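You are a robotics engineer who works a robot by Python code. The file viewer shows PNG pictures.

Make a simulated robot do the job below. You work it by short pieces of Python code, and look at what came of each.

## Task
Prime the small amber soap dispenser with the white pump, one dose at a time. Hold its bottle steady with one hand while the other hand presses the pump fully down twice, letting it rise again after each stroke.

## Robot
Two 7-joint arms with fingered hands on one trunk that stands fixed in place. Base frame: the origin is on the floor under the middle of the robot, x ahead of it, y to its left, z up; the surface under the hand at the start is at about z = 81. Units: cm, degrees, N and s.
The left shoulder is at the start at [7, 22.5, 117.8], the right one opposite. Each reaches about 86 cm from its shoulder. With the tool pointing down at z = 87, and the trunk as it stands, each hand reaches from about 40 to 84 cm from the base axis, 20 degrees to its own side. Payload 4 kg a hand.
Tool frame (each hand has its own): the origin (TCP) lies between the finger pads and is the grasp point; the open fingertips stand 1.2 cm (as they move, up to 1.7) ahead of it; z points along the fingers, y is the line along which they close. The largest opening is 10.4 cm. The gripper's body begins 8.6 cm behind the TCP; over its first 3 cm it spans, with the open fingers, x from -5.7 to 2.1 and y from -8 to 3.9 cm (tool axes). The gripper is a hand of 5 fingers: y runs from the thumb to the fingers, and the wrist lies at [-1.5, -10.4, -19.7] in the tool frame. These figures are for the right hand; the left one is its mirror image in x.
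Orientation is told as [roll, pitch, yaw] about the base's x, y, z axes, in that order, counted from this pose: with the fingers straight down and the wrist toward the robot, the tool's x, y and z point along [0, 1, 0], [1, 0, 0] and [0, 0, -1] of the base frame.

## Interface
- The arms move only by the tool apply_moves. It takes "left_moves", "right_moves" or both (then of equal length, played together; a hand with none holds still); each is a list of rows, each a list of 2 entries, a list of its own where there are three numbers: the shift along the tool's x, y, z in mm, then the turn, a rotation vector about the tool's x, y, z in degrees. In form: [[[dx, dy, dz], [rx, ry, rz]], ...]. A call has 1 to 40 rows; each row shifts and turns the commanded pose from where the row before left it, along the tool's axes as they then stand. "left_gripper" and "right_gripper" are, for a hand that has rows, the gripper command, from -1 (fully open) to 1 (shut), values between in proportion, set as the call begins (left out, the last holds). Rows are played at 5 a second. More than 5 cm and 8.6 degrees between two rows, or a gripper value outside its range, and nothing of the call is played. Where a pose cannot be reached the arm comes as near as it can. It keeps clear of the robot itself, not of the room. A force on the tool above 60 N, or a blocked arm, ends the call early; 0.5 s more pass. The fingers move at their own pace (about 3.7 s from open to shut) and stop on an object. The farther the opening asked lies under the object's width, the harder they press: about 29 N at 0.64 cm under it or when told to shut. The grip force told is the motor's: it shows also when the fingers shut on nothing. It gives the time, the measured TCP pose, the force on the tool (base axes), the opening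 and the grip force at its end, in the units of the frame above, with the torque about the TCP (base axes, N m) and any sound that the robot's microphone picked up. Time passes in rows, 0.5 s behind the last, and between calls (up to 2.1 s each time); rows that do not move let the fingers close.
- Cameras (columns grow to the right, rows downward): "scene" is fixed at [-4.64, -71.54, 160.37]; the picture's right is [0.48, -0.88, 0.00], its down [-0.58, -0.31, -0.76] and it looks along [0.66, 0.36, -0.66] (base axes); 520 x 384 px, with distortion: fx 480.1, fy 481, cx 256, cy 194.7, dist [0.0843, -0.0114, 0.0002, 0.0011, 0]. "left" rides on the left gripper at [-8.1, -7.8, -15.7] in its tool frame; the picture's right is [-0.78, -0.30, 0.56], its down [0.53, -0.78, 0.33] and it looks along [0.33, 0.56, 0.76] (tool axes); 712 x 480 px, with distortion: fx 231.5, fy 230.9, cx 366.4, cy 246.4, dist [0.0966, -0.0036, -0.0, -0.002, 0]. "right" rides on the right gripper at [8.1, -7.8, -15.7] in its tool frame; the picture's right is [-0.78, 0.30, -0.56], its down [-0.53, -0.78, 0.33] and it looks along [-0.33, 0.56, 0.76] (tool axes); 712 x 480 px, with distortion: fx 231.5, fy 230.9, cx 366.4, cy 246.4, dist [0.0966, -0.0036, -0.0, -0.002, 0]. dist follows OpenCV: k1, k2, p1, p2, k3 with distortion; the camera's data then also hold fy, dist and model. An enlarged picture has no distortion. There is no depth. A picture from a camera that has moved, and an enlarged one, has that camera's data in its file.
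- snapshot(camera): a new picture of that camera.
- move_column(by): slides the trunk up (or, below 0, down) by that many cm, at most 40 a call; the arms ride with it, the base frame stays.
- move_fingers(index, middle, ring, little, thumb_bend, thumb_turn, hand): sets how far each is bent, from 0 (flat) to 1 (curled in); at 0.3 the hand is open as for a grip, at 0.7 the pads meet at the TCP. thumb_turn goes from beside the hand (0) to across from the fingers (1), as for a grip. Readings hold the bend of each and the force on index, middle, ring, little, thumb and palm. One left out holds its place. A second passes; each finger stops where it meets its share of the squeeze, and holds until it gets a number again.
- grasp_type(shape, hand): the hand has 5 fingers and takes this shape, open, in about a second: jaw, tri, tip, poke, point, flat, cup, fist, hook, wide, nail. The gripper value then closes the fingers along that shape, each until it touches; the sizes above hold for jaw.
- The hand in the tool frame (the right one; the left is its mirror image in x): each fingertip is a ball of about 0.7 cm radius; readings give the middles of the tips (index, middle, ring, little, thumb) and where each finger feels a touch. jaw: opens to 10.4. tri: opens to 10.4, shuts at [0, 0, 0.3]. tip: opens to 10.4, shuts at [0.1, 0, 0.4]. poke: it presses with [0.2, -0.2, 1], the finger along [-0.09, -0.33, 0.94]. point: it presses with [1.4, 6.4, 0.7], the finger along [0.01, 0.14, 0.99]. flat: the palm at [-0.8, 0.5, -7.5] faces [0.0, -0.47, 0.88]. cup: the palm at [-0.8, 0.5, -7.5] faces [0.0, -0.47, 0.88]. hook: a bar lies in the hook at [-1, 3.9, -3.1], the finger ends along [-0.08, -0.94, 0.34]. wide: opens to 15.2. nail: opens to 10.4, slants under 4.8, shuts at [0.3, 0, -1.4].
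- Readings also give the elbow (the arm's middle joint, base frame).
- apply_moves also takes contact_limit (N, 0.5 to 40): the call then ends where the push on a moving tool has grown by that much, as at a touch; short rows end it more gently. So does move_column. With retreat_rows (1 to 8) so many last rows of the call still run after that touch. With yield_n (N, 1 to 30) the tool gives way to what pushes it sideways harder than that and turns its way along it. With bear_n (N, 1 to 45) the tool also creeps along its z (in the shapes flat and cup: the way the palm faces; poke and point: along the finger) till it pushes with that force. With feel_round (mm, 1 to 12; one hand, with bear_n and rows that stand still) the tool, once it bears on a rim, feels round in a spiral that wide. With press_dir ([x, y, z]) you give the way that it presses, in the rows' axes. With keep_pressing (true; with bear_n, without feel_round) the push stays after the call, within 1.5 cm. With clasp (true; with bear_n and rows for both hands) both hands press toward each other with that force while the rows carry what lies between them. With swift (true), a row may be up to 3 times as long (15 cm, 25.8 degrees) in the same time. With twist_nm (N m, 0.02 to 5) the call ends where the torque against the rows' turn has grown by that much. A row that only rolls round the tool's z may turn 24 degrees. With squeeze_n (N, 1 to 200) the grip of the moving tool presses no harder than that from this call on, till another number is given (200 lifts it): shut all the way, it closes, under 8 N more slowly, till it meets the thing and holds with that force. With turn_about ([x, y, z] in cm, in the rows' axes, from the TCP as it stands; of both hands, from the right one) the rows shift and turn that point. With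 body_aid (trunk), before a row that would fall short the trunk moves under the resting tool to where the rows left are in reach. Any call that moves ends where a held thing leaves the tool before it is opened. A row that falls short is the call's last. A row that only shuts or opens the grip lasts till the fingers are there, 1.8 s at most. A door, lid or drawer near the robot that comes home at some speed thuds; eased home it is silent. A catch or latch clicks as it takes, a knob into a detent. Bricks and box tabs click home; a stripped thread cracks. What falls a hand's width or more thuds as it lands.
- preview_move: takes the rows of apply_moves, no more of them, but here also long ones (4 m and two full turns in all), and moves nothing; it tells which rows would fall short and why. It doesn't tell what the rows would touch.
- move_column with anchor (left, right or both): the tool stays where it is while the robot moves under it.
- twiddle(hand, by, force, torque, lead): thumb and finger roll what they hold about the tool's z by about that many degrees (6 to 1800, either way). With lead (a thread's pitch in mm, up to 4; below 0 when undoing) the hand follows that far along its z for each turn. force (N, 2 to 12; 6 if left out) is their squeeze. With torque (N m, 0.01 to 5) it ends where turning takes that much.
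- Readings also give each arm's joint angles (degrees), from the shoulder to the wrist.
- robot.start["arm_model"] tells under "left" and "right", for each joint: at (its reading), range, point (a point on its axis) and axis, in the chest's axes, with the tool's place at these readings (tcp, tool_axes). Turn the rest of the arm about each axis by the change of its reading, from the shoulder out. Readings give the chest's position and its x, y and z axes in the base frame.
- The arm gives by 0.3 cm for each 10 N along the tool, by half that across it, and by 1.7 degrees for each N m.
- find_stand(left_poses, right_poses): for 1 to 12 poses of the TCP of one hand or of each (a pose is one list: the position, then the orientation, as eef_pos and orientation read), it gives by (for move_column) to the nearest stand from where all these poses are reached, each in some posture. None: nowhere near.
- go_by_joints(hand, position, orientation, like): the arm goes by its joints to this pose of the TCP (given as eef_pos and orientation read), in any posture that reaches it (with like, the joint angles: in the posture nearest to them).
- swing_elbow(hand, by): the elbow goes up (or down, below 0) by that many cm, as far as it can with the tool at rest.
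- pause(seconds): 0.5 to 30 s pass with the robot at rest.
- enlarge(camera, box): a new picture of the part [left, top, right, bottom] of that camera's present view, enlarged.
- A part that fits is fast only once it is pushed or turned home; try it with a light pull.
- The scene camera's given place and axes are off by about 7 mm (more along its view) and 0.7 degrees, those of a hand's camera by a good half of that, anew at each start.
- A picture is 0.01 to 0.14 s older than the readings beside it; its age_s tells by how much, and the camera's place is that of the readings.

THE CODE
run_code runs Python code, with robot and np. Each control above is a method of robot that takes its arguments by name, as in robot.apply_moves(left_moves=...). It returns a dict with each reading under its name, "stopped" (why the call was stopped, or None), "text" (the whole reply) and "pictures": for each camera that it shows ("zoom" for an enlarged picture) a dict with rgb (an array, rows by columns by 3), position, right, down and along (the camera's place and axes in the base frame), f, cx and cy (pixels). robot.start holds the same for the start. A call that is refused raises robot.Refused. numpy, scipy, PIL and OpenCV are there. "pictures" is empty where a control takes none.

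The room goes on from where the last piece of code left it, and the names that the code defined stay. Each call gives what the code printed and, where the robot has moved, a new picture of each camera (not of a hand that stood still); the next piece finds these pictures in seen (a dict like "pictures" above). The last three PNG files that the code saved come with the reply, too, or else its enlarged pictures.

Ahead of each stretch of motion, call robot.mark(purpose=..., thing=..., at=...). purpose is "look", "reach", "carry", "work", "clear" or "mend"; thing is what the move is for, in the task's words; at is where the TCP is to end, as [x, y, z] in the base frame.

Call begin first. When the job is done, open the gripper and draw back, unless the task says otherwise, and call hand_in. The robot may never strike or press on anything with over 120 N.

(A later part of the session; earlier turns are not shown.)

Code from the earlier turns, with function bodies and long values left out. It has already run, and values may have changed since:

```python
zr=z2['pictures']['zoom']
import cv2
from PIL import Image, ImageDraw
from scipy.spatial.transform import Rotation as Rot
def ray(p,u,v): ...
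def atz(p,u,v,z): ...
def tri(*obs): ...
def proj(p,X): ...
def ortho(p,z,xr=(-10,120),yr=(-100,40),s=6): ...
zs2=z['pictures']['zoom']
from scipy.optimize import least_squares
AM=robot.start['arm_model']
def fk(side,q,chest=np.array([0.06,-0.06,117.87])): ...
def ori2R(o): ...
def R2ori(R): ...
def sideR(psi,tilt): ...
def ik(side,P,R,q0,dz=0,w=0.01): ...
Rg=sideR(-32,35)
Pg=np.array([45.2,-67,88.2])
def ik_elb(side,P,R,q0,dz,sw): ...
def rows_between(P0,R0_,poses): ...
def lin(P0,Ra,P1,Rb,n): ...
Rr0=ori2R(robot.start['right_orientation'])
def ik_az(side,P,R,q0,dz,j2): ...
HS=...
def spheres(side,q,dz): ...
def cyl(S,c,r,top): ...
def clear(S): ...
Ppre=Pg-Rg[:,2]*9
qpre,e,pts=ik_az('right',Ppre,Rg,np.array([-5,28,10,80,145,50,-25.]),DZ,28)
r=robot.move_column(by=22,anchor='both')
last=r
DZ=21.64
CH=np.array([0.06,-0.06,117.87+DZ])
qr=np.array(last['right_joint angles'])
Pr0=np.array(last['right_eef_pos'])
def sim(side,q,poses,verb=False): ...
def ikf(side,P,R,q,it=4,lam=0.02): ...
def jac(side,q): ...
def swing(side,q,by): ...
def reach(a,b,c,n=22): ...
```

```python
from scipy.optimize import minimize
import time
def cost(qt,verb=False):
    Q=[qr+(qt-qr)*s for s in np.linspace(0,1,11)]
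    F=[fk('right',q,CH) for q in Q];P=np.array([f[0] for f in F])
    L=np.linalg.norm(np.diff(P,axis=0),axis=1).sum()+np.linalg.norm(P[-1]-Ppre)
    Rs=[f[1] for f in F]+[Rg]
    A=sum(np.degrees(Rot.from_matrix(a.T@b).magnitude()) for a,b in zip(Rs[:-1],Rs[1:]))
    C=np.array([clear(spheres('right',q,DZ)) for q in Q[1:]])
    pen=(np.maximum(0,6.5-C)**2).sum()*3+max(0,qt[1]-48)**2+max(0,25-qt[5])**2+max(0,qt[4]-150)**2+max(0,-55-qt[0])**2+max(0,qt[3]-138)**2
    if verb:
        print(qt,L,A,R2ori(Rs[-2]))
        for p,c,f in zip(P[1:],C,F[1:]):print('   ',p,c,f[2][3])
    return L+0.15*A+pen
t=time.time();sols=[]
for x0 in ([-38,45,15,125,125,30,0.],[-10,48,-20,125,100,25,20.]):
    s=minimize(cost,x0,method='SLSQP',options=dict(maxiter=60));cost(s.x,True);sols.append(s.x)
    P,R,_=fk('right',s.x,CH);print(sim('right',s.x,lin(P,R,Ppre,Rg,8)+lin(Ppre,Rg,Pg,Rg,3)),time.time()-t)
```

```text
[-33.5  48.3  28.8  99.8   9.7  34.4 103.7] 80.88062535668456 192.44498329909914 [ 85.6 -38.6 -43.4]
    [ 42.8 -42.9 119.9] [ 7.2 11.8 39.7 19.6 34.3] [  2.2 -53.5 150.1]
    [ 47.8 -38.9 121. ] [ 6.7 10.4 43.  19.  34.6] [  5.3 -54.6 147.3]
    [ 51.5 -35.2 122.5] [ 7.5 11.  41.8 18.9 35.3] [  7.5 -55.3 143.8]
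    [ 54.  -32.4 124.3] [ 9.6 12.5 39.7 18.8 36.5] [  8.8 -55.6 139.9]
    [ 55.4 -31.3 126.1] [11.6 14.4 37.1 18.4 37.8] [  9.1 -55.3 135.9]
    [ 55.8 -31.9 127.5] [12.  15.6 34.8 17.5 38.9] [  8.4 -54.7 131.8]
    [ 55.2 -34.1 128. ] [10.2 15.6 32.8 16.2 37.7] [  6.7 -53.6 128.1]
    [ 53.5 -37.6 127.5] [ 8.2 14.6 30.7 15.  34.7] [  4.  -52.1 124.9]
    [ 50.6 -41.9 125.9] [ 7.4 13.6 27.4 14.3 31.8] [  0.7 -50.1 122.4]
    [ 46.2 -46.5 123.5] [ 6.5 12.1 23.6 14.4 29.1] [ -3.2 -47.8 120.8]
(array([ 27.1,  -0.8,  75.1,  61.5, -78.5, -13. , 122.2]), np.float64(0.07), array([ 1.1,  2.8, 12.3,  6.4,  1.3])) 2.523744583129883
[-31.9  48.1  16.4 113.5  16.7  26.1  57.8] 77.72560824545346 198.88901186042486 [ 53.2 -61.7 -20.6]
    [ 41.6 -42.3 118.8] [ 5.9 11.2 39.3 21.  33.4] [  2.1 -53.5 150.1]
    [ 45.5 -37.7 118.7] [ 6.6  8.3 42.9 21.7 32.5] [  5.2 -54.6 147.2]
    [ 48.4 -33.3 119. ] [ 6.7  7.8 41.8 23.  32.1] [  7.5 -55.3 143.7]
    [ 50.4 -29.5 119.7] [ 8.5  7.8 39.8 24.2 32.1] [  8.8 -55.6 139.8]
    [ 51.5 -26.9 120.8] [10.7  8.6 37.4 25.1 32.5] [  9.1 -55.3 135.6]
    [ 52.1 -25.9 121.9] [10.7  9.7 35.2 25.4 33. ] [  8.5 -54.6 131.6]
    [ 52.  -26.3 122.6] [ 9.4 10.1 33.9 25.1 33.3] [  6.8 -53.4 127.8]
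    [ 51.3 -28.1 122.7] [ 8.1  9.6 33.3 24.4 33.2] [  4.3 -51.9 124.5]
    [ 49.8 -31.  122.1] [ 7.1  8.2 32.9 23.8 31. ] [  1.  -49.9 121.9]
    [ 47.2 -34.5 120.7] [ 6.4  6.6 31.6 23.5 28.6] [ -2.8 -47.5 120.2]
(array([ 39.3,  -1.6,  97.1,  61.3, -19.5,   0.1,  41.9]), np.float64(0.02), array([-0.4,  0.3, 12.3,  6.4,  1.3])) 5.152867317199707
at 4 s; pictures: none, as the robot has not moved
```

```python
carry_key=[([42,-63,92],-22),([37,-57,92],-5),([32,-50,92],15),([29,-42,91],38),([28,-34,89],56),([29,-26,85.5],70)]
def reach(a,b,c,off,n=24):
    out=[];Cp=(Pr0+Ppre)/2+np.array(off)
    for s in np.arange(1,n+1)/n:
        u=s+a*s*(1-s);P=(1-u)**2*Pr0+2*u*(1-u)*Cp+u*u*Ppre
        v=s+b*s*(1-s);w=s+c*s*(1-s)
        out.append((P,sideR(90-122*v,90-55*w)))
    return out
t=time.time()
for off in ([-4,-2,0],[-2,-8,4]):
  for a in (0.3,0.8):
    for b in (-0.9,-0.6):
      for c in (-0.4,0,0.4):
        ps=reach(a,b,c,off)+lin(Ppre,Rg,Pg,Rg,3)
        q,em,cl=sim('right',qr,ps)
        r=robot.preview_move(right_moves=rows_between(Pr0,Rr0,ps+[(np.array(P),sideR(p,35)) for P,p in carry_key]))
        print(off,a,b,c,q,em,cl[:3],r['text'].split('\n')[0][:130])
print(time.time()-t)
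```

```text
[-4, -2, 0] 0.3 -0.9 -0.4 [  2.9  40.7 -15.7  61.2 152.6  57.5  -4.9] 0.85 [ 2.5  7.6 11.1] right hand would fall short: row 21, 22, 23 (row 21: joint 5 at its end (1 is at the shoulder); short by 0.4 cm and 4.0 degrees; a
[-4, -2, 0] 0.3 -0.9 0 [  4.4  44.  -22.9  61.2 156.5  59.   -1. ] 0.44 [ 2.5  7.6 11.1] right hand would fall short: row 22 (row 22: joint 5 at its end (1 is at the shoulder); short by 0.9 cm and 9.0 degrees; another p
[-4, -2, 0] 0.3 -0.9 0.4 [  5.   45.  -25.3  61.2 157.7  59.5   0.2] 0.61 [ 2.5  7.6 10.8] every row is in reach
[-4, -2, 0] 0.3 -0.6 -0.4 [  1.9  37.1  -8.7  61.3 -31.5 -55.6 171. ] 15.62 [2.7 7.7 7.4] right hand would fall short: row 18, 19, 20, 21, 22, 23, 24, 25, 26, 27, 28, 29, 30, 31, 32, 33 (row 18: joint 3, 7 at its end (1 
[-4, -2, 0] 0.3 -0.6 0 [  3.3  41.9 -18.2  61.2 154.   58.1  -3.6] 0.44 [ 2.7  7.6 11.4] right hand would fall short: row 21 (row 21: joint 5 at its end (1 is at the shoulder); short by 0.7 cm and 5.0 degrees; another p
[-4, -2, 0] 0.3 -0.6 0.4 [  4.8  44.7 -24.5  61.2 157.4  59.4  -0.2] 0.68 [ 2.7  7.6 11.4] every row is in reach
[-4, -2, 0] 0.8 -0.9 -0.4 [  3.8  42.9 -20.5  61.2 155.2  58.5  -2.3] 0.81 [ 2.4  7.6 10.2] right hand would fall short: row 21 (row 21: joint 5 at its end (1 is at the shoulder); short by 0.2 cm and 3.0 degrees; another p
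[-4, -2, 0] 0.8 -0.9 0 [  4.7  44.5 -24.1  61.2 157.1  59.3  -0.4] 0.43 [2.4 7.6 9.9] every row is in reach
[-4, -2, 0] 0.8 -0.9 0.4 [  5.   45.  -25.3  61.2 157.7  59.5   0.2] 2.14 [2.4 7.6 9.6] right hand would fall short: row 19, 20, 21, 22, 23, 24, 25, 26, 27, 28, 29, 30, 31, 32, 33 (row 19: joint 2, 3 at its end (1 is a
[-4, -2, 0] 0.8 -0.6 -0.4 [  1.9  37.1  -8.7  61.3 -31.5 -55.6 171. ] 15.62 [2.6 7.7 7.4] right hand would fall short: row 18, 19, 20, 21, 22, 23, 24, 25, 26, 27, 28, 29, 30, 31, 32, 33 (row 18: joint 2, 3 at its end (1 
[-4, -2, 0] 0.8 -0.6 0 [  4.2  43.6 -22.1  61.2 156.1  58.9  -1.4] 0.78 [ 2.6  7.6 10.4] right hand would fall short: row 21 (row 21: joint 5 at its end (1 is at the shoulder); short by 0.4 cm and 5.0 degrees; another p
[-4, -2, 0] 0.8 -0.6 0.4 [  5.   45.  -25.3  61.2 157.7  59.5   0.2] 0.53 [ 2.6  7.6 10.1] every row is in reach
[-2, -8, 4] 0.3 -0.9 -0.4 [  2.3  39.1 -12.4  61.2 150.7  56.6  -6.8] 1.04 [3.  7.6 9.7] right hand would fall short: row 21, 22, 23, 24, 25, 26, 27 (row 21: joint 5 at its end (1 is at the shoulder); short by 0.4 cm an
[-2, -8, 4] 0.3 -0.9 0 [  4.1  43.4 -21.6  61.2 155.8  58.8  -1.7] 0.45 [3.  7.6 9.5] right hand would fall short: row 22 (row 22: joint 5 at its end (1 is at the shoulder); short by 1.1 cm and 9.0 degrees; another p
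[-2, -8, 4] 0.3 -0.9 0.4 [  4.9  44.8 -24.9  61.2 157.6  59.4   0.1] 0.66 [3.  7.6 9.2] every row is in reach
[-2, -8, 4] 0.3 -0.6 -0.4 [  1.9  37.1  -8.7  61.3 -31.5 -55.6 171. ] 15.62 [3.  7.7 7.4] right hand would fall short: row 20, 21, 22, 23, 24 (row 20: joint 1, 5 at its end (1 is at the shoulder); short by 0.6 cm and 4.0
[-2, -8, 4] 0.3 -0.6 0 [  2.7  40.2 -14.6  61.2 152.   57.2  -5.5] 0.66 [3.  7.6 9.8] right hand would fall short: row 21, 22, 23, 24, 25, 26, 27, 28 (row 21: joint 5 at its end (1 is at the shoulder); short by 0.9 c
[-2, -8, 4] 0.3 -0.6 0.4 [  4.5  44.2 -23.4  61.2 156.7  59.1  -0.8] 0.81 [3.  7.6 9.8] right hand would fall short: row 21 (row 21: joint 5 at its end (1 is at the shoulder); short by 0.3 cm and 2.0 degrees; another p
[-2, -8, 4] 0.8 -0.9 -0.4 [  3.6  42.5 -19.5  61.2 154.7  58.4  -2.8] 0.92 [3.  7.6 9.1] right hand would fall short: row 21 (row 21: joint 5 at its end (1 is at the shoulder); short by 0.3 cm and 3.0 degrees; another p
[-2, -8, 4] 0.8 -0.9 0 [  4.6  44.3 -23.7  61.2 156.9  59.2  -0.6] 0.44 [3.  7.6 8.8] right hand would fall short: row 19, 20, 21, 22, 23, 24, 25, 26, 27, 28, 29, 30, 31, 32, 33 (row 19: joint 2, 3 at its end (1 is a
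[-2, -8, 4] 0.8 -0.9 0.4 [  5.   45.  -25.3  61.2 157.7  59.5   0.2] 1.47 [3.  7.6 8.5] right hand would fall short: row 19, 20, 21, 22, 23, 24, 25, 26, 27, 28, 29, 30, 31, 32, 33 (row 19: joint 2, 3 at its end (1 is a
[-2, -8, 4] 0.8 -0.6 -0.4 [  2.   37.9 -10.3  61.2 149.4  56.   -8.1] 0.92 [3.  7.6 9.5] right hand would fall short: row 20, 21, 22, 23, 24, 25, 26 (row 20: joint 5 at its end (1 is at the shoulder); short by 0.6 cm an
[-2, -8, 4] 0.8 -0.6 0 [  4.1  43.4 -21.6  61.2 155.8  58.8  -1.7] 1.1 [3.  7.6 9.1] right hand would fall short: row 21 (row 21: joint 5 at its end (1 is at the shoulder); short by 0.4 cm and 6.0 degrees; another p
[-2, -8, 4] 0.8 -0.6 0.4 [  5.   45.  -25.3  61.2 157.7  59.5   0.2] 0.58 [3.  7.6 8.8] every row is in reach
26.102588176727295
at 4 s; pictures: scene
```

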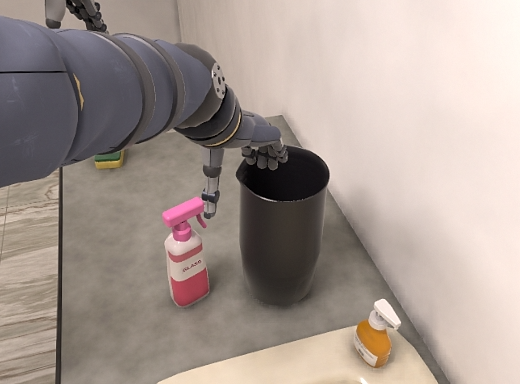

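```python
ps=reach(0.45,-0.7,0.4,[-5,-6,3])
q,em,cl=sim('right',qr,ps,True)
rows=rows_between(Pr0,Rr0,ps)
print(max(np.linalg.norm(r[0]) for r in rows),max(np.linalg.norm(r[1]) for r in rows))
def dense(P0,R0_,poses,dmax=4.5,amax=8.3):
    out=[];P,R=P0,R0_
    for Pn,Rn in poses:
        n=int(max(1,np.ceil(np.linalg.norm(np.array(Pn)-P)/dmax),np.ceil(np.degrees(Rot.from_matrix(R.T@Rn).magnitude())/amax)))
        out+=lin(P,R,Pn,Rn,n);P,R=np.array(Pn),Rn
    return out
def reach2(a,b,c,off,n):
    out=[];Cp=(Pr0+Ppre)/2+np.array(off)
    for t in np.arange(1,n+1)/n:
        s=0.4*t+0.6*(3*t*t-2*t**3)
        u=s+a*s*(1-s);P=(1-u)**2*Pr0+2*u*(1-u)*Cp+u*u*Ppre
        v=s+b*s*(1-s);w=s+c*s*(1-s)
        out.append((P,sideR(90-122*v,90-55*w)))
    return out
ps=reach2(0.45,-0.7,0.4,[-5,-6,3],27);rows=rows_between(Pr0,Rr0,ps)
print(max(np.linalg.norm(r[0]) for r in rows),max(np.linalg.norm(r[1]) for r in rows))
q,em,cl=sim('right',qr,ps);print(q,em,cl)
pv=robot.preview_move(right_moves=rows_between(Pr0,Rr0,ps+lin(Ppre,Rg,Pg,Rg,3)+[(np.array(P),sideR(p,35)) for P,p in carry_key]))['text'];print(pv)
def show(r,side):
    print('stopped',r['stopped'],'t',r['time_s'])
    for l in r['text'].split('\n'):
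        if not l.startswith('left_' if side=='right' else 'right_' if side=='left' else '#'): print(l)
if pv.startswith('every row') and cl[0]>3.5:
    robot.mark(purpose='reach',thing='amber soap dispenser bottle',at=Pg.tolist())
    last=robot.apply_moves(right_moves=rows,right_gripper=-1);show(last,'right');cmdR=(Ppre.copy(),Rg.copy())
```

```text
[ 36.1 -48.  118. ] [ 40.4 120.4 -63.4 124.5  92.8 -25.6  15.5] 0.01 [ 4.8 13.  33.7 20.2 33.2]
[ 35.7 -49.5 116.8] [ 43.5 119.4 -68.6 120.8 100.2 -24.4   8. ] 0.01 [ 4.  13.5 31.4 19.2 32. ]
[ 35.5 -51.  115.6] [ 47.1 118.1 -73.9 117.2 106.9 -23.9   1.8] 0.01 [ 3.7 14.3 29.2 18.2 30.6]
[ 35.3 -52.3 114.3] [ 50.9 116.9 -79.  113.7 112.7 -23.6  -3.3] 0.01 [ 4.  15.2 27.1 17.4 29.2]
[ 35.2 -53.5 113.1] [ 54.5 115.7 -84.  110.5 118.  -23.1  -7.2] 0.01 [ 4.7 16.2 25.1 16.6 27.9]
[ 35.1 -54.6 111.9] [ 58.2 114.6 -89.  107.5 122.8 -22.4 -10.4] 0.01 [ 5.6 17.2 22.9 15.9 26.5]
[ 35.1 -55.6 110.7] [ 61.8 113.6 -94.  104.7 127.3 -21.3 -12.9] 0.01 [ 6.6 18.4 20.9 15.2 25.2]
[ 35.1 -56.5 109.5] [ 65.5 112.8 -99.1 102.3 131.6 -19.8 -14.8] 0.01 [ 7.6 18.7 19.  14.7 23.9]
[ 35.2 -57.4 108.3] [  69.5  112.  -104.5  100.2  135.7  -17.9  -16.3] 0.01 [ 8.6 18.9 17.2 14.3 22.6]
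[ 35.3 -58.1 107.1] [  73.9  111.5 -110.1   98.6  139.6  -15.5  -17.4] 0.01 [ 9.6 19.1 15.5 14.1 21.3]
[ 35.4 -58.8 105.9] [  78.8  111.1 -116.    97.3  143.1  -12.7  -18. ] 0.01 [10.5 19.2 14.  13.9 20. ]
[ 35.6 -59.4 104.8] [  84.2  111.1 -122.2   96.4  146.    -9.3  -18. ] 0.01 [11.4 19.1 12.7 13.6 18.8]
[ 35.8 -60.  103.7] [  89.9  111.3 -128.5   95.9  148.2   -5.4  -17.3] 0.01 [12.3 19.  11.5 13.2 17.6]
[ 36.1 -60.5 102.6] [  95.6  111.7 -134.8   95.7  149.8   -0.8  -15.9] 0.01 [13.  18.9 10.5 13.  16.4]
[ 36.3 -60.9 101.5] [ 101.2  112.3 -140.9   95.9  150.9    4.5  -14. ] 0.01 [12.4 18.7  9.8 12.8 15.2]
[ 36.6 -61.3 100.5] [ 103.8  111.3 -146.    96.3  145.8   11.5   -3.9] 0.07 [11.7 18.5  9.5 12.5 14.2]
[ 36.9 -61.7  99.5] [  93.1  103.  -146.    96.8  136.9   24.6   18.7] 0.05 [11.  18.3  9.6 12.3 13.1]
[ 37.2 -62.   98.5] [  86.3   96.7 -146.    97.1  141.6   35.5   25.8] 0.01 [10.2 18.2  9.8 12.1 12. ]
[ 37.5 -62.2  97.5] [  81.6   91.  -146.    97.3  148.6   44.9   30.3] 0.01 [ 9.4 18.1 10.1 12.  11. ]
[ 37.8 -62.5  96.6] [  78.1   85.4 -146.    97.2  156.5   53.2   34.4] 0.01 [ 8.7 17.3 10.6 12.1 10. ]
[ 38.1 -62.7  95.7] [  58.1   82.5 -125.4   96.3  163.    59.3   34.8] 0.32 [ 8.1 16.1 11.2 12.3  9. ]
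[ 38.4 -62.8  94.9] [-21.4  71.4 -28.2  94.6 163.   61.5  13.8] 0.37 [ 7.4 13.6 11.7 12.6  8. ]
[ 38.7 -63.   94.1] [-20.8  60.4 -17.9  92.6 163.   66.8   4. ] 0.02 [ 7.  10.7 12.1 13.   7.3]
[ 38.9 -63.1  93.4] [-14.3  54.4 -18.8  89.1 162.7  73.8   2.7] 0.0 [ 6.3  7.9 12.7 13.5  6.4]
21.02328741423105 8.609956490778115
16.584579433644077 7.311454187026013
[-14.4  54.3 -18.6  89.1 162.6  73.8   2.6] 0.58 [ 3.7  7.8  9.5 12.   6.4]
right hand would fall short: row 23 (row 23: joint 5 at its end (1 is at the shoulder); short by 0.7 cm and 6.0 degrees; another posture of the arm reaches the last pose; with body_aid the robot looks for a place from which the rows are in reach)
right fingertips at the last pose, as now bent (base frame): [[34.9, -27.3, 85.8], [34.7, -28.2, 84.4], [34.2, -29.4, 83.2], [33.2, -31.6, 83.1], [23.8, -23.7, 85.4]]
at 4 s; pictures: scene
```

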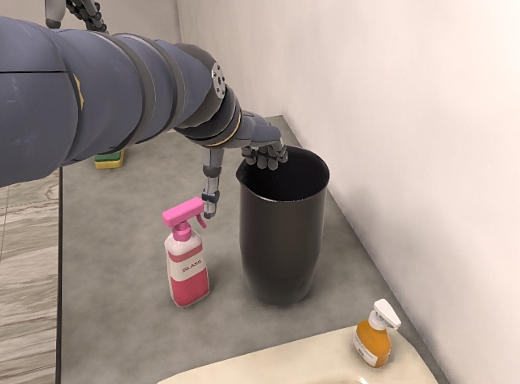

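```python
MM={s:(np.array(AM[s]['point']),np.array(AM[s]['axis'])/np.linalg.norm(AM[s]['axis'],axis=1)[:,None],np.array(AM[s]['at']),np.array(AM[s]['tcp']),np.array(AM[s]['tool_axes']).T) for s in AM}
def bfk(side,Q):
    p,a,at,tcp,TA=MM[side];N=len(Q);R=np.tile(np.eye(3),(N,1,1));t=np.zeros((N,3));pts=[];ax=[]
    for i in range(7):
        pts.append(R@p[i]+t);ax.append(R@a[i])
        K=np.cross(np.eye(3),a[i]);th=np.radians(Q[:,i]-at[i])[:,None,None]
        Ri=np.eye(3)+np.sin(th)*K+(1-np.cos(th))*(K@K)
        t=np.einsum('nij,nj->ni',R,p[i]-Ri@p[i])+t;R=R@Ri
    T=R@tcp+t;pts=np.stack(pts,1);ax=np.stack(ax,1)
    J=np.concatenate([np.cross(ax,T[:,None]-pts)/100,ax*0.3],2).transpose(0,2,1)
    return T+CH,R@TA,pts+CH,J
print(bfk('right',qr[None])[0],fk('right',qr,CH)[0])
def bclear(T,R,pts):
    S=np.einsum('nij,kj->nki',R,HS[:,:3])+T[:,None]
    F=np.stack([pts[:,3]+(pts[:,5]-pts[:,3])*s for s in np.linspace(0,.85,5)],1)
    S=np.concatenate([S,F],1);rad=np.r_[HS[:,3],[4.8]*5];out=[]
    for c,r,top in (([51.5,-46],7.7,112.5),([41.3,-33],4.8,108),([23,-85],10,105),([45.2,-67],2.5,98)):
        d=np.linalg.norm(S[...,:2]-c,axis=2)-r;h=S[...,2]-top
        out.append((np.where((d>0)&(h>0),np.hypot(d,h),np.maximum(d,h))-rad).min(1))
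    out.append(((125-(S[...,0]-S[...,1]))/1.414-rad).min(1));out.append((S[...,2]-rad-83.7).min(1))
    return np.stack(out,1)
rv1=Rot.from_matrix(Rr0.T@Rg).as_rotvec()
def bpose(X,s):
    b1,b2=3*s*(1-s)**2,3*s*s*(1-s)
    P=Pr0+(Ppre-Pr0)*s+10*(b1*X[:,0:3]+b2*X[:,3:6])
    rv=rv1*s+0.5*(b1*X[:,6:9]+b2*X[:,9:12])
    return P,Rr0@Rot.from_rotvec(rv).as_matrix()
RG=np.array(AM['right']['range'])
def bcost(X,n=30,verb=False):
    N=len(X);Q=np.tile(qr,(N,1));c=np.zeros(N);Pp_,Rp_=bpose(X,0.)
    for s in np.arange(1,n+1)/n:
        P,R=bpose(X,s);Q0=Q.copy()
        for k in range(3):
            T,r,pts,J=bfk('right',Q)
            e=np.concatenate([(P-T)/100,Rot.from_matrix(R@r.transpose(0,2,1)).as_rotvec()*.3],1)
            Q=Q+np.degrees((J.transpose(0,2,1)@np.linalg.solve(J@J.transpose(0,2,1)+1e-4*np.eye(6),e[...,None]))[...,0])
        C=bclear(T,r,pts)
        c+=n*(((P-Pp_)**2).sum(1)/40+np.degrees(Rot.from_matrix(R@Rp_.transpose(0,2,1)).magnitude())**2/600+((Q-Q0)**2).sum(1)/1500)
        c+=(np.maximum(0,5-C)**2).sum(1)*3+(np.maximum(0,Q-RG[:,1]+8)**2+np.maximum(0,RG[:,0]+8-Q)**2).sum(1)*0.05
        Pp_,Rp_=P,R
        if verb:print(P[0],Q[0],C[0])
    return c
rng=np.random.default_rng(0);t=time.time();mu=np.zeros(12);Cv=np.eye(12)*1.0
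for it in range(30):
    X=rng.multivariate_normal(mu,Cv,300);c=bcost(X);el=X[np.argsort(c)[:40]]
    d=el-mu;mu=el.mean(0);Cv=0.3*Cv+0.7*d.T@d/40
print(time.time()-t,mu,bcost(mu[None],20,True))
```

```text
[[ 36.7 -46.2 119.1]] [ 36.7 -46.2 119.1]
[ 36.6 -48.1 118.9] [ 39.7 120.8 -61.9 123.   96.7 -26.2  21.4] [ 5.6 14.3 29.8 23.4 19.5 34. ]
[ 36.8 -49.6 118.4] [ 41.6 120.2 -66.  119.5 103.5 -24.3  22.1] [ 5.2 15.6 27.2 21.6 18.3 32.9]
[ 36.8 -50.8 117.5] [ 42.4 119.8 -69.6 117.3 106.7 -21.3  24.9] [ 5.  15.7 24.9 19.8 17.6 31.7]
[ 36.9 -51.7 116.3] [ 41.2 119.4 -72.4 116.3 106.8 -16.7  29.8] [ 4.9 15.3 22.6 18.1 17.3 30.4]
[ 36.9 -52.5 115. ] [ 35.8 119.3 -72.8 116.  102.7  -9.5  38.8] [ 5.1 14.6 20.7 16.5 17.2 28.9]
[ 36.9 -53.  113.4] [  9.1 123.1 -62.9 116.2 105.9   9.6  46.6] [ 5.4 14.  19.  14.8 17.  27.3]
[ 36.8 -53.4 111.7] [ -1.8 123.5 -59.8 117.1 119.7  19.9  38.4] [ 6.3 13.3 17.5 13.4 17.1 25.8]
[ 36.8 -53.7 109.9] [ -8.8 122.  -57.4 117.8 129.7  27.8  31.9] [ 6.9 12.8 16.3 11.9 17.1 24.1]
[ 36.8 -53.9 108. ] [-14.3 119.3 -54.6 118.4 138.   35.2  25.6] [ 7.5 12.6 15.3 10.5 17.3 22.5]
[ 36.8 -54.1 106.1] [-18.6 115.4 -51.4 118.5 144.8  42.1  19.4] [ 8.1 12.4 14.5  9.3 17.4 20.8]
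[ 36.8 -54.4 104.2] [-21.9 110.1 -47.8 118.  150.2  48.7  13.3] [ 8.6 12.3 14.   8.3 17.3 18.7]
[ 36.8 -54.6 102.3] [-23.9 103.7 -44.2 116.8 154.   54.8   7.3] [ 9.  12.2 13.7  7.5 17.2 16.5]
[ 36.9 -55.  100.6] [-24.7  96.3 -41.  114.8 156.   60.2   1.9] [ 8.5 11.2 13.5  6.7 17.1 14.5]
[ 37.  -55.5  98.9] [-24.   88.5 -38.6 112.1 156.6  64.7  -2.3] [ 8.   9.3 13.3  5.9 16.9 12.6]
[ 37.2 -56.1  97.4] [-22.2  81.2 -37.1 108.8 156.4  68.5  -4.6] [ 7.3  8.  13.1  5.2 16.7 11. ]
[ 37.4 -57.   96. ] [-20.   74.8 -36.1 105.  156.2  71.5  -4.8] [ 6.7  7.2 12.8  4.9 16.3  9.6]
[ 37.7 -58.   94.9] [-17.7  69.5 -34.9 101.  156.8  73.7  -3.3] [ 6.1  7.1 12.4  4.8 15.8  8.7]
[ 38.  -59.4  94.1] [-15.4  65.  -33.1  96.9 158.4  75.1  -0.4] [ 5.8  7.8 11.9  4.9 15.2  8.2]
[ 38.4 -61.1  93.6] [-13.2  61.5 -30.3  93.  161.5  75.6   3.4] [ 5.9  8.6 11.2  5.1 14.4  7.6]
[ 38.9 -63.1  93.4] [-11.   58.7 -26.5  89.1 166.2  75.2   7.7] [ 6.3  7.8  9.7  5.7 13.5  6.4]
6.360652685165405 [ 0.  -0.8  0.8 -0.3  0.9 -0.9  0.7  1.9  1.   0.2 -1.1 -1.3] [127.8]
at 4 s; pictures: none, as the robot has not moved
```

```python
RG=np.array(AM['right']['range']);RG[4,1]=154
Cv=np.eye(12)*0.15
for it in range(25):
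    X=rng.multivariate_normal(mu,Cv,300);c=bcost(X);el=X[np.argsort(c)[:40]]
    d=el-mu;mu=el.mean(0);Cv=0.3*Cv+0.7*d.T@d/40
print(mu,bcost(mu[None],20,True))
n=26
ps=[]
for t in np.arange(1,n+1)/n:
    P,R=bpose(mu[None],0.45*t+0.55*(3*t*t-2*t**3));ps.append((P[0],R[0]))
rows=rows_between(Pr0,Rr0,ps)
ma=max(np.linalg.norm(r[1]) for r in rows);print(max(np.linalg.norm(r[0]) for r in rows),ma)
q,em,cl=sim('right',qr,ps);print(q,em,cl)
pv=robot.preview_move(right_moves=rows_between(Pr0,Rr0,ps+lin(Ppre,Rg,Pg,Rg,3)+[(np.array(P),sideR(p,35)) for P,p in carry_key]))['text'];print(pv)
if pv.startswith('every row') and cl[0]>4 and ma<8.55:
    robot.mark(purpose='reach',thing='amber soap dispenser bottle',at=Pg.tolist())
    last=robot.apply_moves(right_moves=rows,right_gripper=-1);show(last,'right');cmdR=(Ppre.copy(),Rg.copy())
```

```text
[ 37.  -48.4 119.1] [ 39.3 120.2 -60.7 121.8  98.6 -27.6  20.8] [ 5.6 14.7 29.6 23.3 19.  34. ]
[ 37.4 -50.1 118.7] [ 41.  119.1 -64.1 117.4 105.7 -26.7  21.7] [ 5.3 16.2 27.1 21.3 17.5 33.1]
[ 37.6 -51.4 117.8] [ 41.6 118.4 -67.4 114.8 108.8 -24.1  24.5] [ 5.  16.  24.8 19.6 16.6 31.9]
[ 37.8 -52.4 116.6] [ 40.6 117.9 -70.1 113.7 108.8 -19.4  29. ] [ 4.9 15.5 22.7 17.8 16.1 30.5]
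[ 37.9 -53.1 115.1] [ 35.8 117.7 -70.9 113.7 104.4 -12.1  37.1] [ 4.9 14.8 20.8 16.2 16.  29.1]
[ 38.  -53.6 113.4] [ 11.9 121.  -62.  113.8 102.9   5.5  47.4] [ 4.7 13.9 19.5 14.5 16.1 27.3]
[ 38.  -53.9 111.5] [ -9.4 124.8 -55.  115.5 119.1  23.3  39.6] [ 5.8 13.4 17.9 12.9 16.1 25.8]
[ 37.9 -54.1 109.5] [-16.4 122.9 -52.4 116.6 130.   32.1  30.4] [ 6.2 12.9 16.9 11.4 16.3 24.2]
[ 37.8 -54.1 107.4] [-22.2 119.5 -49.1 117.3 138.2  40.5  22. ] [ 6.6 12.7 16.   9.9 16.5 21.9]
[ 37.7 -54.2 105.3] [-26.9 114.3 -44.9 117.3 144.1  48.4  13.8] [ 7.  12.5 15.4  8.6 16.7 19.4]
[ 37.7 -54.2 103.2] [-30.6 107.2 -40.  116.4 147.8  55.4   5.7] [ 7.4 12.4 15.   7.6 16.9 16.9]
[ 37.6 -54.3 101.1] [-33.   98.2 -34.8 114.5 149.   60.9  -2.6] [ 7.9 10.3 14.8  6.8 17.  14.5]
[ 37.5 -54.6  99.2] [-33.   87.7 -30.7 111.6 147.7  64.7 -10.3] [ 8.4  8.1 14.6  6.3 17.1 12.2]
[ 37.5 -54.9  97.5] [-30.4  77.9 -29.  108.  145.1  67.4 -15.2] [ 7.9  6.6 14.5  6.  17.1 10.2]
[ 37.6 -55.5  95.9] [-27.1  70.1 -28.9 104.1 143.   69.9 -16.6] [ 7.4  5.6 14.1  5.4 16.9  8.6]
[ 37.7 -56.3  94.7] [-24.1  64.1 -28.4 100.  142.1  71.9 -15.4] [ 6.8  5.1 13.6  5.1 16.6  7.4]
[ 37.8 -57.5  93.7] [-21.6  59.3 -27.   96.4 143.2  73.4 -12.6] [ 6.2  5.2 13.   4.8 16.1  6.7]
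[ 38.1 -58.9  93.2] [-19.4  55.7 -24.4  93.3 146.4  74.   -8.8] [ 5.7  6.1 12.3  4.7 15.4  6.6]
[ 38.5 -60.8  93. ] [-17.6  53.2 -20.2  91.  152.1  73.7  -4.6] [ 5.8  8.3 11.4  5.  14.6  7.3]
[ 38.9 -63.1  93.4] [-15.8  51.5 -14.3  89.1 160.5  72.8  -0.5] [ 6.3  7.8  9.7  5.7 13.5  6.4]
[ 0.3 -1.   1.  -0.3  1.1 -1.2  0.9  2.1  1.2 -0.3 -1.8 -2.1] [159.7]
20.879388080500007 7.740449114546183
[-14.1  54.8 -19.5  89.1 163.   74.    3.2] 0.06 [ 4.9  5.1 12.7 13.5  6.4]
every row is in reach
right fingertips at the last pose, as now bent (base frame): [[34.9, -27.3, 85.8], [34.7, -28.2, 84.4], [34.2, -29.4, 83.2], [33.2, -31.6, 83.0], [23.7, -23.7, 85.3]]
stopped None t 9.9
time_s: 9.9
right_eef_pos: [39.2, -62.89, 93.21]
right_orientation: [55.0, 0.0, -122.0]
right_wrist_force: [-0.4, 0.0, -0.3]
right_torque: [0.01, 0.0, -0.01]
right_width: 10.36
right_grasp_force: 0.1
right_shape: jaw
right_bend: [0.3, 0.3, 0.3, 0.3, 0.3, 0.97]
right_finger forces: [0.1, 0.0, 0.1, 0.0, 0.0, 0.1]
right_fingertips: [[0.54, 5.78, 0.28], [-1.06, 5.92, 0.39], [-2.86, 5.99, 0.02], [-4.26, 5.7, -1.94], [0.02, -5.91, 0.19]]
right_joint angles: [-16.0, 47.8, -10.6, 88.3, 157.9, 71.3, -3.9]
right_elbow: [2.64, -46.72, 117.74]
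right joints allow a turn about the tool's z of: [200.0, -220.0]
trunk travel left (down, up): [-89.3, 4.7]
chest position: [0.11, 0.07, 139.79]
chest axes: [[1.0, 0.0, -0.0002], [0.0, 1.0, 0.0001], [0.0002, -0.0001, 1.0]]
at 10 s; pictures: scene, right
```

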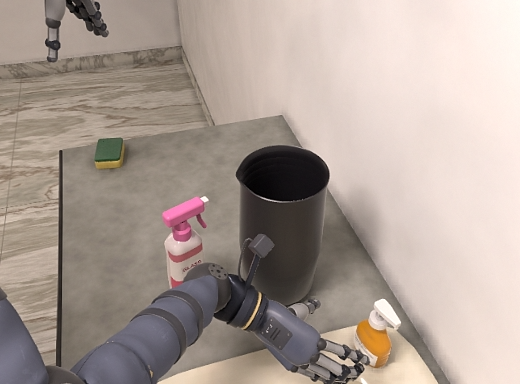

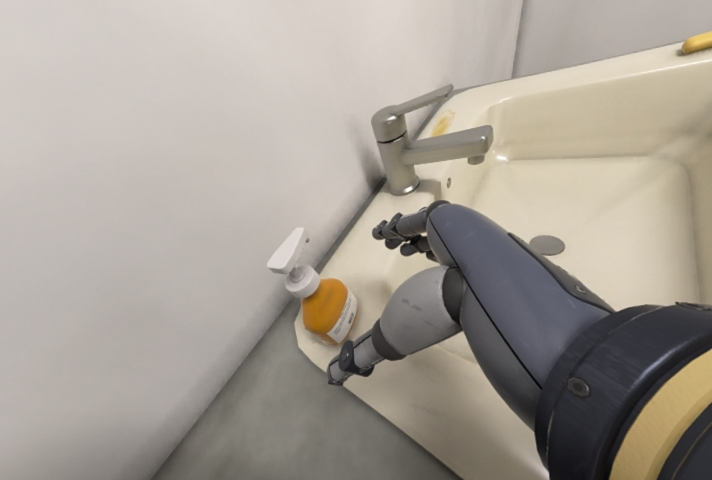

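```python
R1=seen['right'];S1=seen['scene']
zr1=robot.enlarge(camera='right',box=[250,215,380,355])['pictures']['zoom']
def big(p,name,k=2):
    im=Image.fromarray(p['rgb']).resize((p['rgb'].shape[1]*k,p['rgb'].shape[0]*k),Image.LANCZOS)
    if name: im.save(name)
    return im
big(zr1,'a.png')
print({a:b for a,b in zr1.items() if a!='rgb'})
```

```text
{'position': array([ 36.5, -52.1, 109. ]), 'right': array([-0.9,  0.2, -0.3]), 'down': array([ 0.4,  0.7, -0.6]), 'along': array([ 0.1, -0.7, -0.7]), 'f': 806.6, 'cx': 529.5, 'cy': 109.3, 'age_s': 0.03}
at 10 s; pictures: a.png
```

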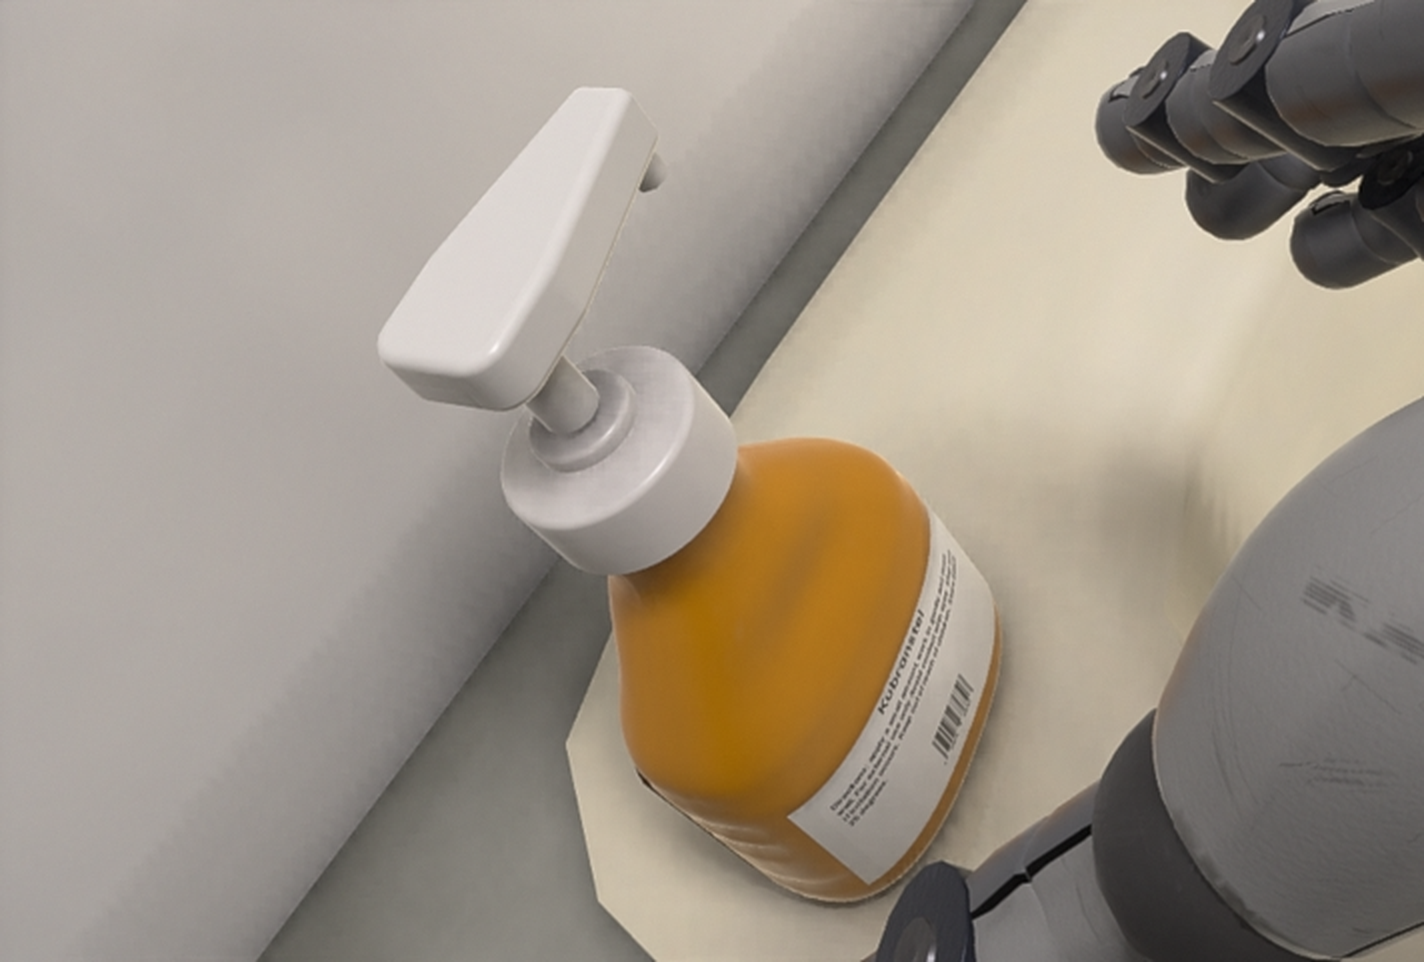

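```python
np.set_printoptions(precision=2,suppress=True,linewidth=200)
def h(p,u,v): return (p,u/2,v/2)
print('barcode',tri(h(zr1,953,717),h(zs2,354,574),(zr,291,313)),tri(h(zr1,953,717),h(zs2,354,574)))
print('label TL',tri(h(zr1,788,816),(zr,302,232)),tri(h(zr1,788,816),h(zs2,306,366)))
print('label BL',tri(h(zr1,869,884),(zr,261,239)))
print('K',tri(h(zr1,884,709),h(zs2,344,462)),'l',tri(h(zr1,921,613),h(zs2,407,542)))
print('head rear near',tri(h(zr1,494,355),h(zs2,496,85)))
print('head rear far',tri(h(zr1,382,347),h(zs2,585,41)))
print('tip near',tri(h(zr1,624,93),h(zs2,709,293)))
print('tip far',tri(h(zr1,578,90),h(zs2,754,268)))
print('collar top c',tri(h(zr1,596,437),h(zs2,540,226)))
print('sink corners',tri(h(zr1,566,745),(zr,397,161)),tri(h(zr1,598,899),(zr,331,138)),tri(h(zr1,566,745),h(zs2,690,335)))
def overlay(p,c,psi,zb,name,a=3.5,b=2.3):
    im=big(p,None);d=ImageDraw.Draw(im);t=np.linspace(0,2*np.pi,60)
    f=np.array([np.cos(np.radians(psi)),np.sin(np.radians(psi)),0]);w=np.array([f[1],-f[0],0])
    for z,aa,bb,e in ((0,a*.92,b*.9,2.6),(1,a,b,2.6),(5,a,b,2.6),(10.8,1.7,1.7,2),(13.9,.2,.2,2)):
        sx=np.sign(np.cos(t))*np.abs(np.cos(t))**(2/e);sy=np.sign(np.sin(t))*np.abs(np.sin(t))**(2/e)
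        P=np.array([c[0],c[1],zb+z])+np.outer(sx*aa,w)+np.outer(sy*bb,f)
        d.line([tuple(x) for x in proj(p,P)*2],fill=(0,255,0))
    im.save(name)
overlay(zr1,[45.2,-67],-32,83.7,'a.png');overlay(zs2,[45.2,-67],-32,83.7,'b.png')
```

```text
barcode (array([ 43.3 , -65.7 ,  85.78]), [0.4, 0.18, 0.24]) (array([ 43.34, -65.64,  85.55]), [0.28, 0.28])
label TL (array([ 47.59, -66.98,  82.23]), [0.27, 0.27]) (array([ 45.44, -63.82,  87.69]), [0.19, 0.19])
label BL (array([ 44.64, -62.76,  87.13]), [0.32, 0.32])
K (array([ 43.8 , -64.96,  87.74]), [0.32, 0.32]) l (array([ 42.95, -66.38,  87.63]), [0.3, 0.3])
head rear near (array([ 44.9 , -65.73,  96.95]), [0.51, 0.51])
head rear far (array([ 46.5 , -66.73,  96.84]), [0.49, 0.49])
tip near (array([ 43.07, -69.73,  96.71]), [0.4, 0.4])
tip far (array([ 43.78, -70.22,  96.73]), [0.44, 0.44])
collar top c (array([ 45.28, -66.89,  93.72]), [0.4, 0.4])
sink corners (array([ 54.79, -73.4 ,  77.49]), [0.28, 0.28]) (array([ 53.05, -68.31,  79.54]), [0.32, 0.32]) (array([ 51.82, -69.29,  83.61]), [0.51, 0.51])
at 10 s; pictures: a.png, b.png
```

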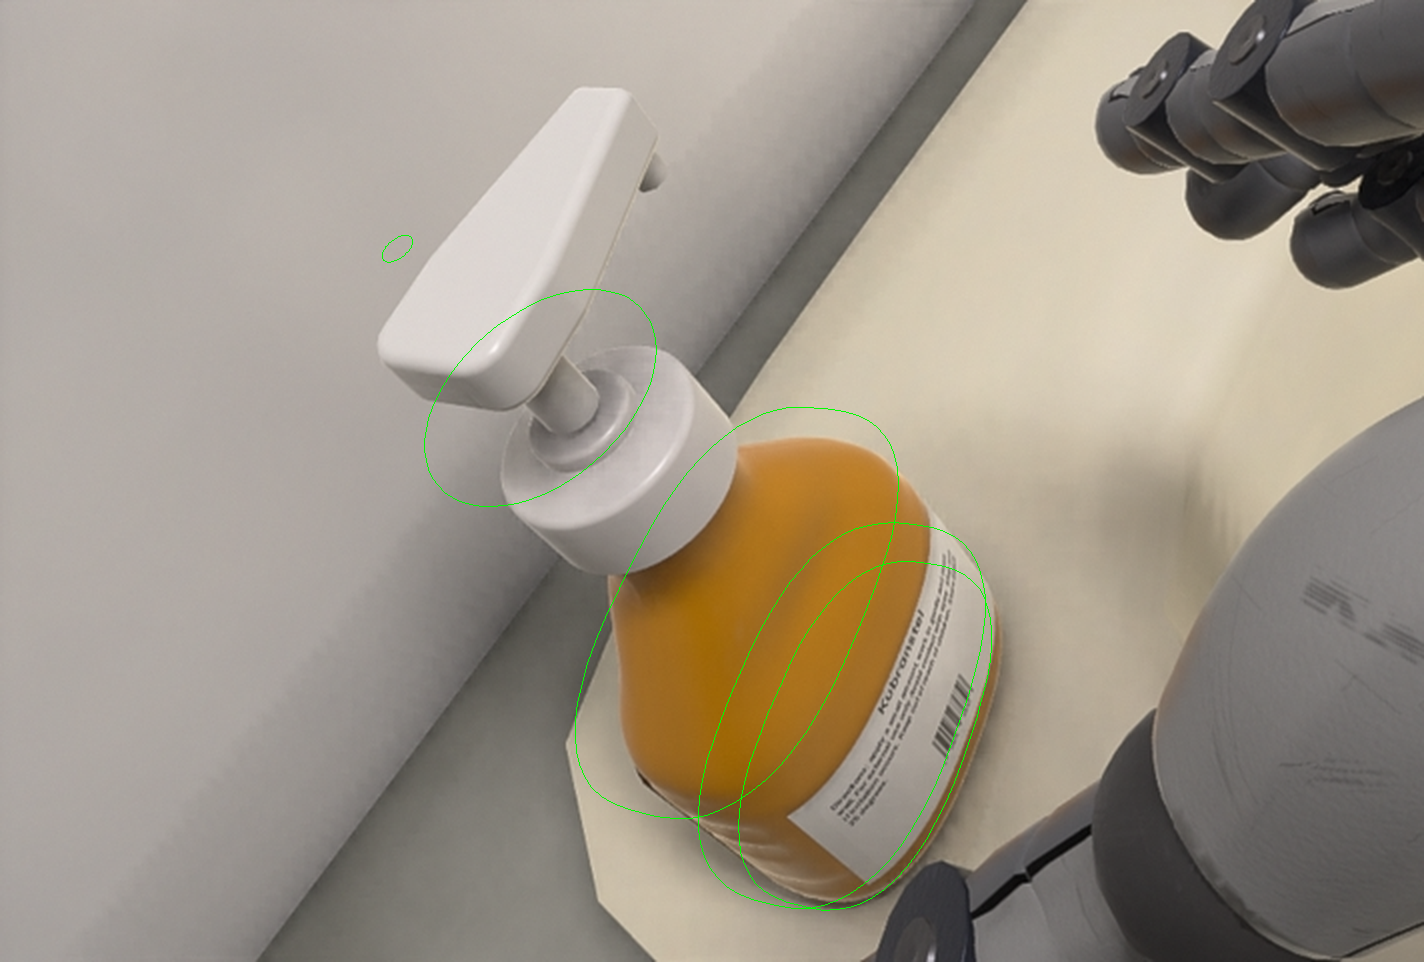

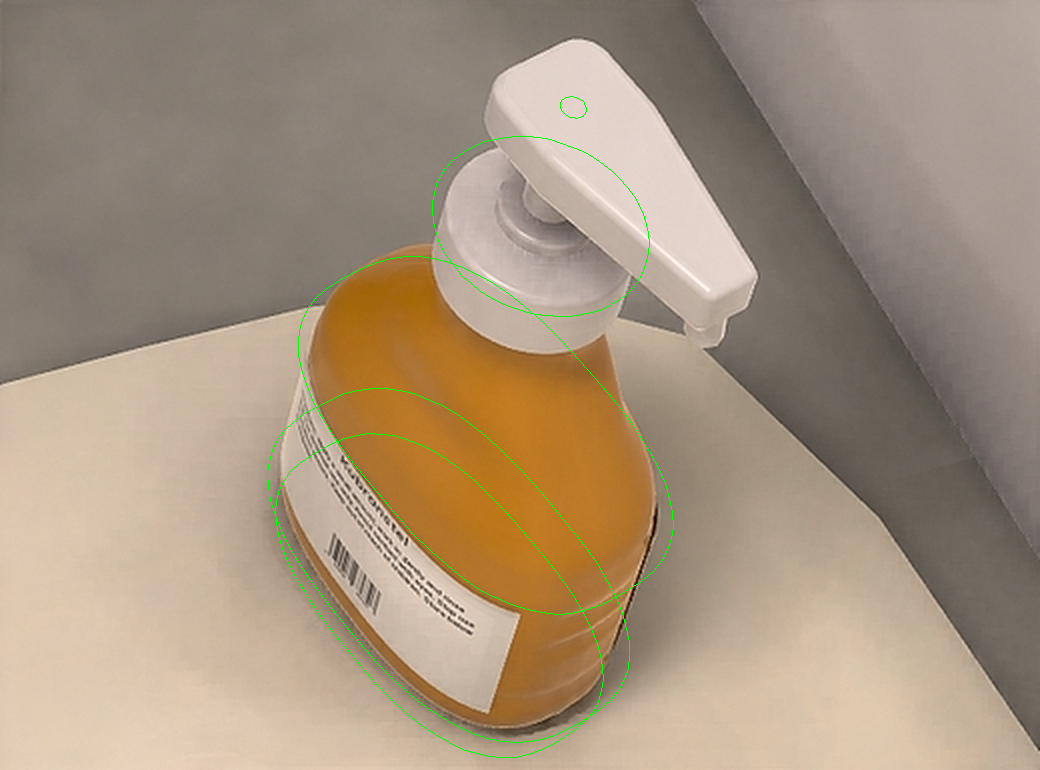

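```python
def pose(r,side): return np.array(r[side+'_eef_pos']),ori2R(r[side+'_orientation'])
def tips(r,side):
    P,R=pose(r,side);return np.array(r[side+'_fingertips'])@R.T+P
def draw_tips(p,T,name,k=2,rad=0.7):
    im=big(p,None,k);d=ImageDraw.Draw(im)
    for X in T:
        u,v=proj(p,X)[0]*k;rr=k*p['f']*rad/((X-p['position'])@p['along']);d.ellipse([u-rr,v-rr,u+rr,v+rr],outline=(0,255,0));print(name,X,round(u),round(v),round(rr))
    im.save(name)
zs3=robot.enlarge(camera='scene',box=[285,290,405,384])['pictures']['zoom']
zr3=robot.enlarge(camera='right',box=[300,200,460,400])['pictures']['zoom']
zs4=robot.enlarge(camera='scene',box=[30,0,130,70])['pictures']['zoom']
draw_tips(zs3,tips(last,'right'),'a.png');draw_tips(zr3,tips(last,'right'),'b.png');draw_tips(zs4,tips(last,'left'),'c.png')
```

```text
a.png [ 36.59 -68.08  93.49] 705 634 39
a.png [ 35.82 -67.76  92.12] 663 700 38
a.png [ 34.65 -67.11  90.86] 598 772 38
a.png [ 32.76 -65.59  90.83] 482 822 39
a.png [ 42.47 -57.97  93.12] 313 184 35
b.png [ 36.59 -68.08  93.49] 705 173 36
b.png [ 35.82 -67.76  92.12] 765 214 35
b.png [ 34.65 -67.11  90.86] 843 253 35
b.png [ 32.76 -65.59  90.83] 962 272 36
b.png [ 42.47 -57.97  93.12] 510 828 51
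c.png [ 57.85  -6.52 122.79] 796 456 40
c.png [ 57.98  -4.73 122.67] 724 440 40
c.png [ 58.06  -3.18 123.09] 656 398 40
c.png [ 57.78  -1.59 125.  ] 552 280 40
c.png [ 46.11  -5.87 122.9 ] 264 712 44
at 10 s; pictures: a.png, b.png, c.png
```

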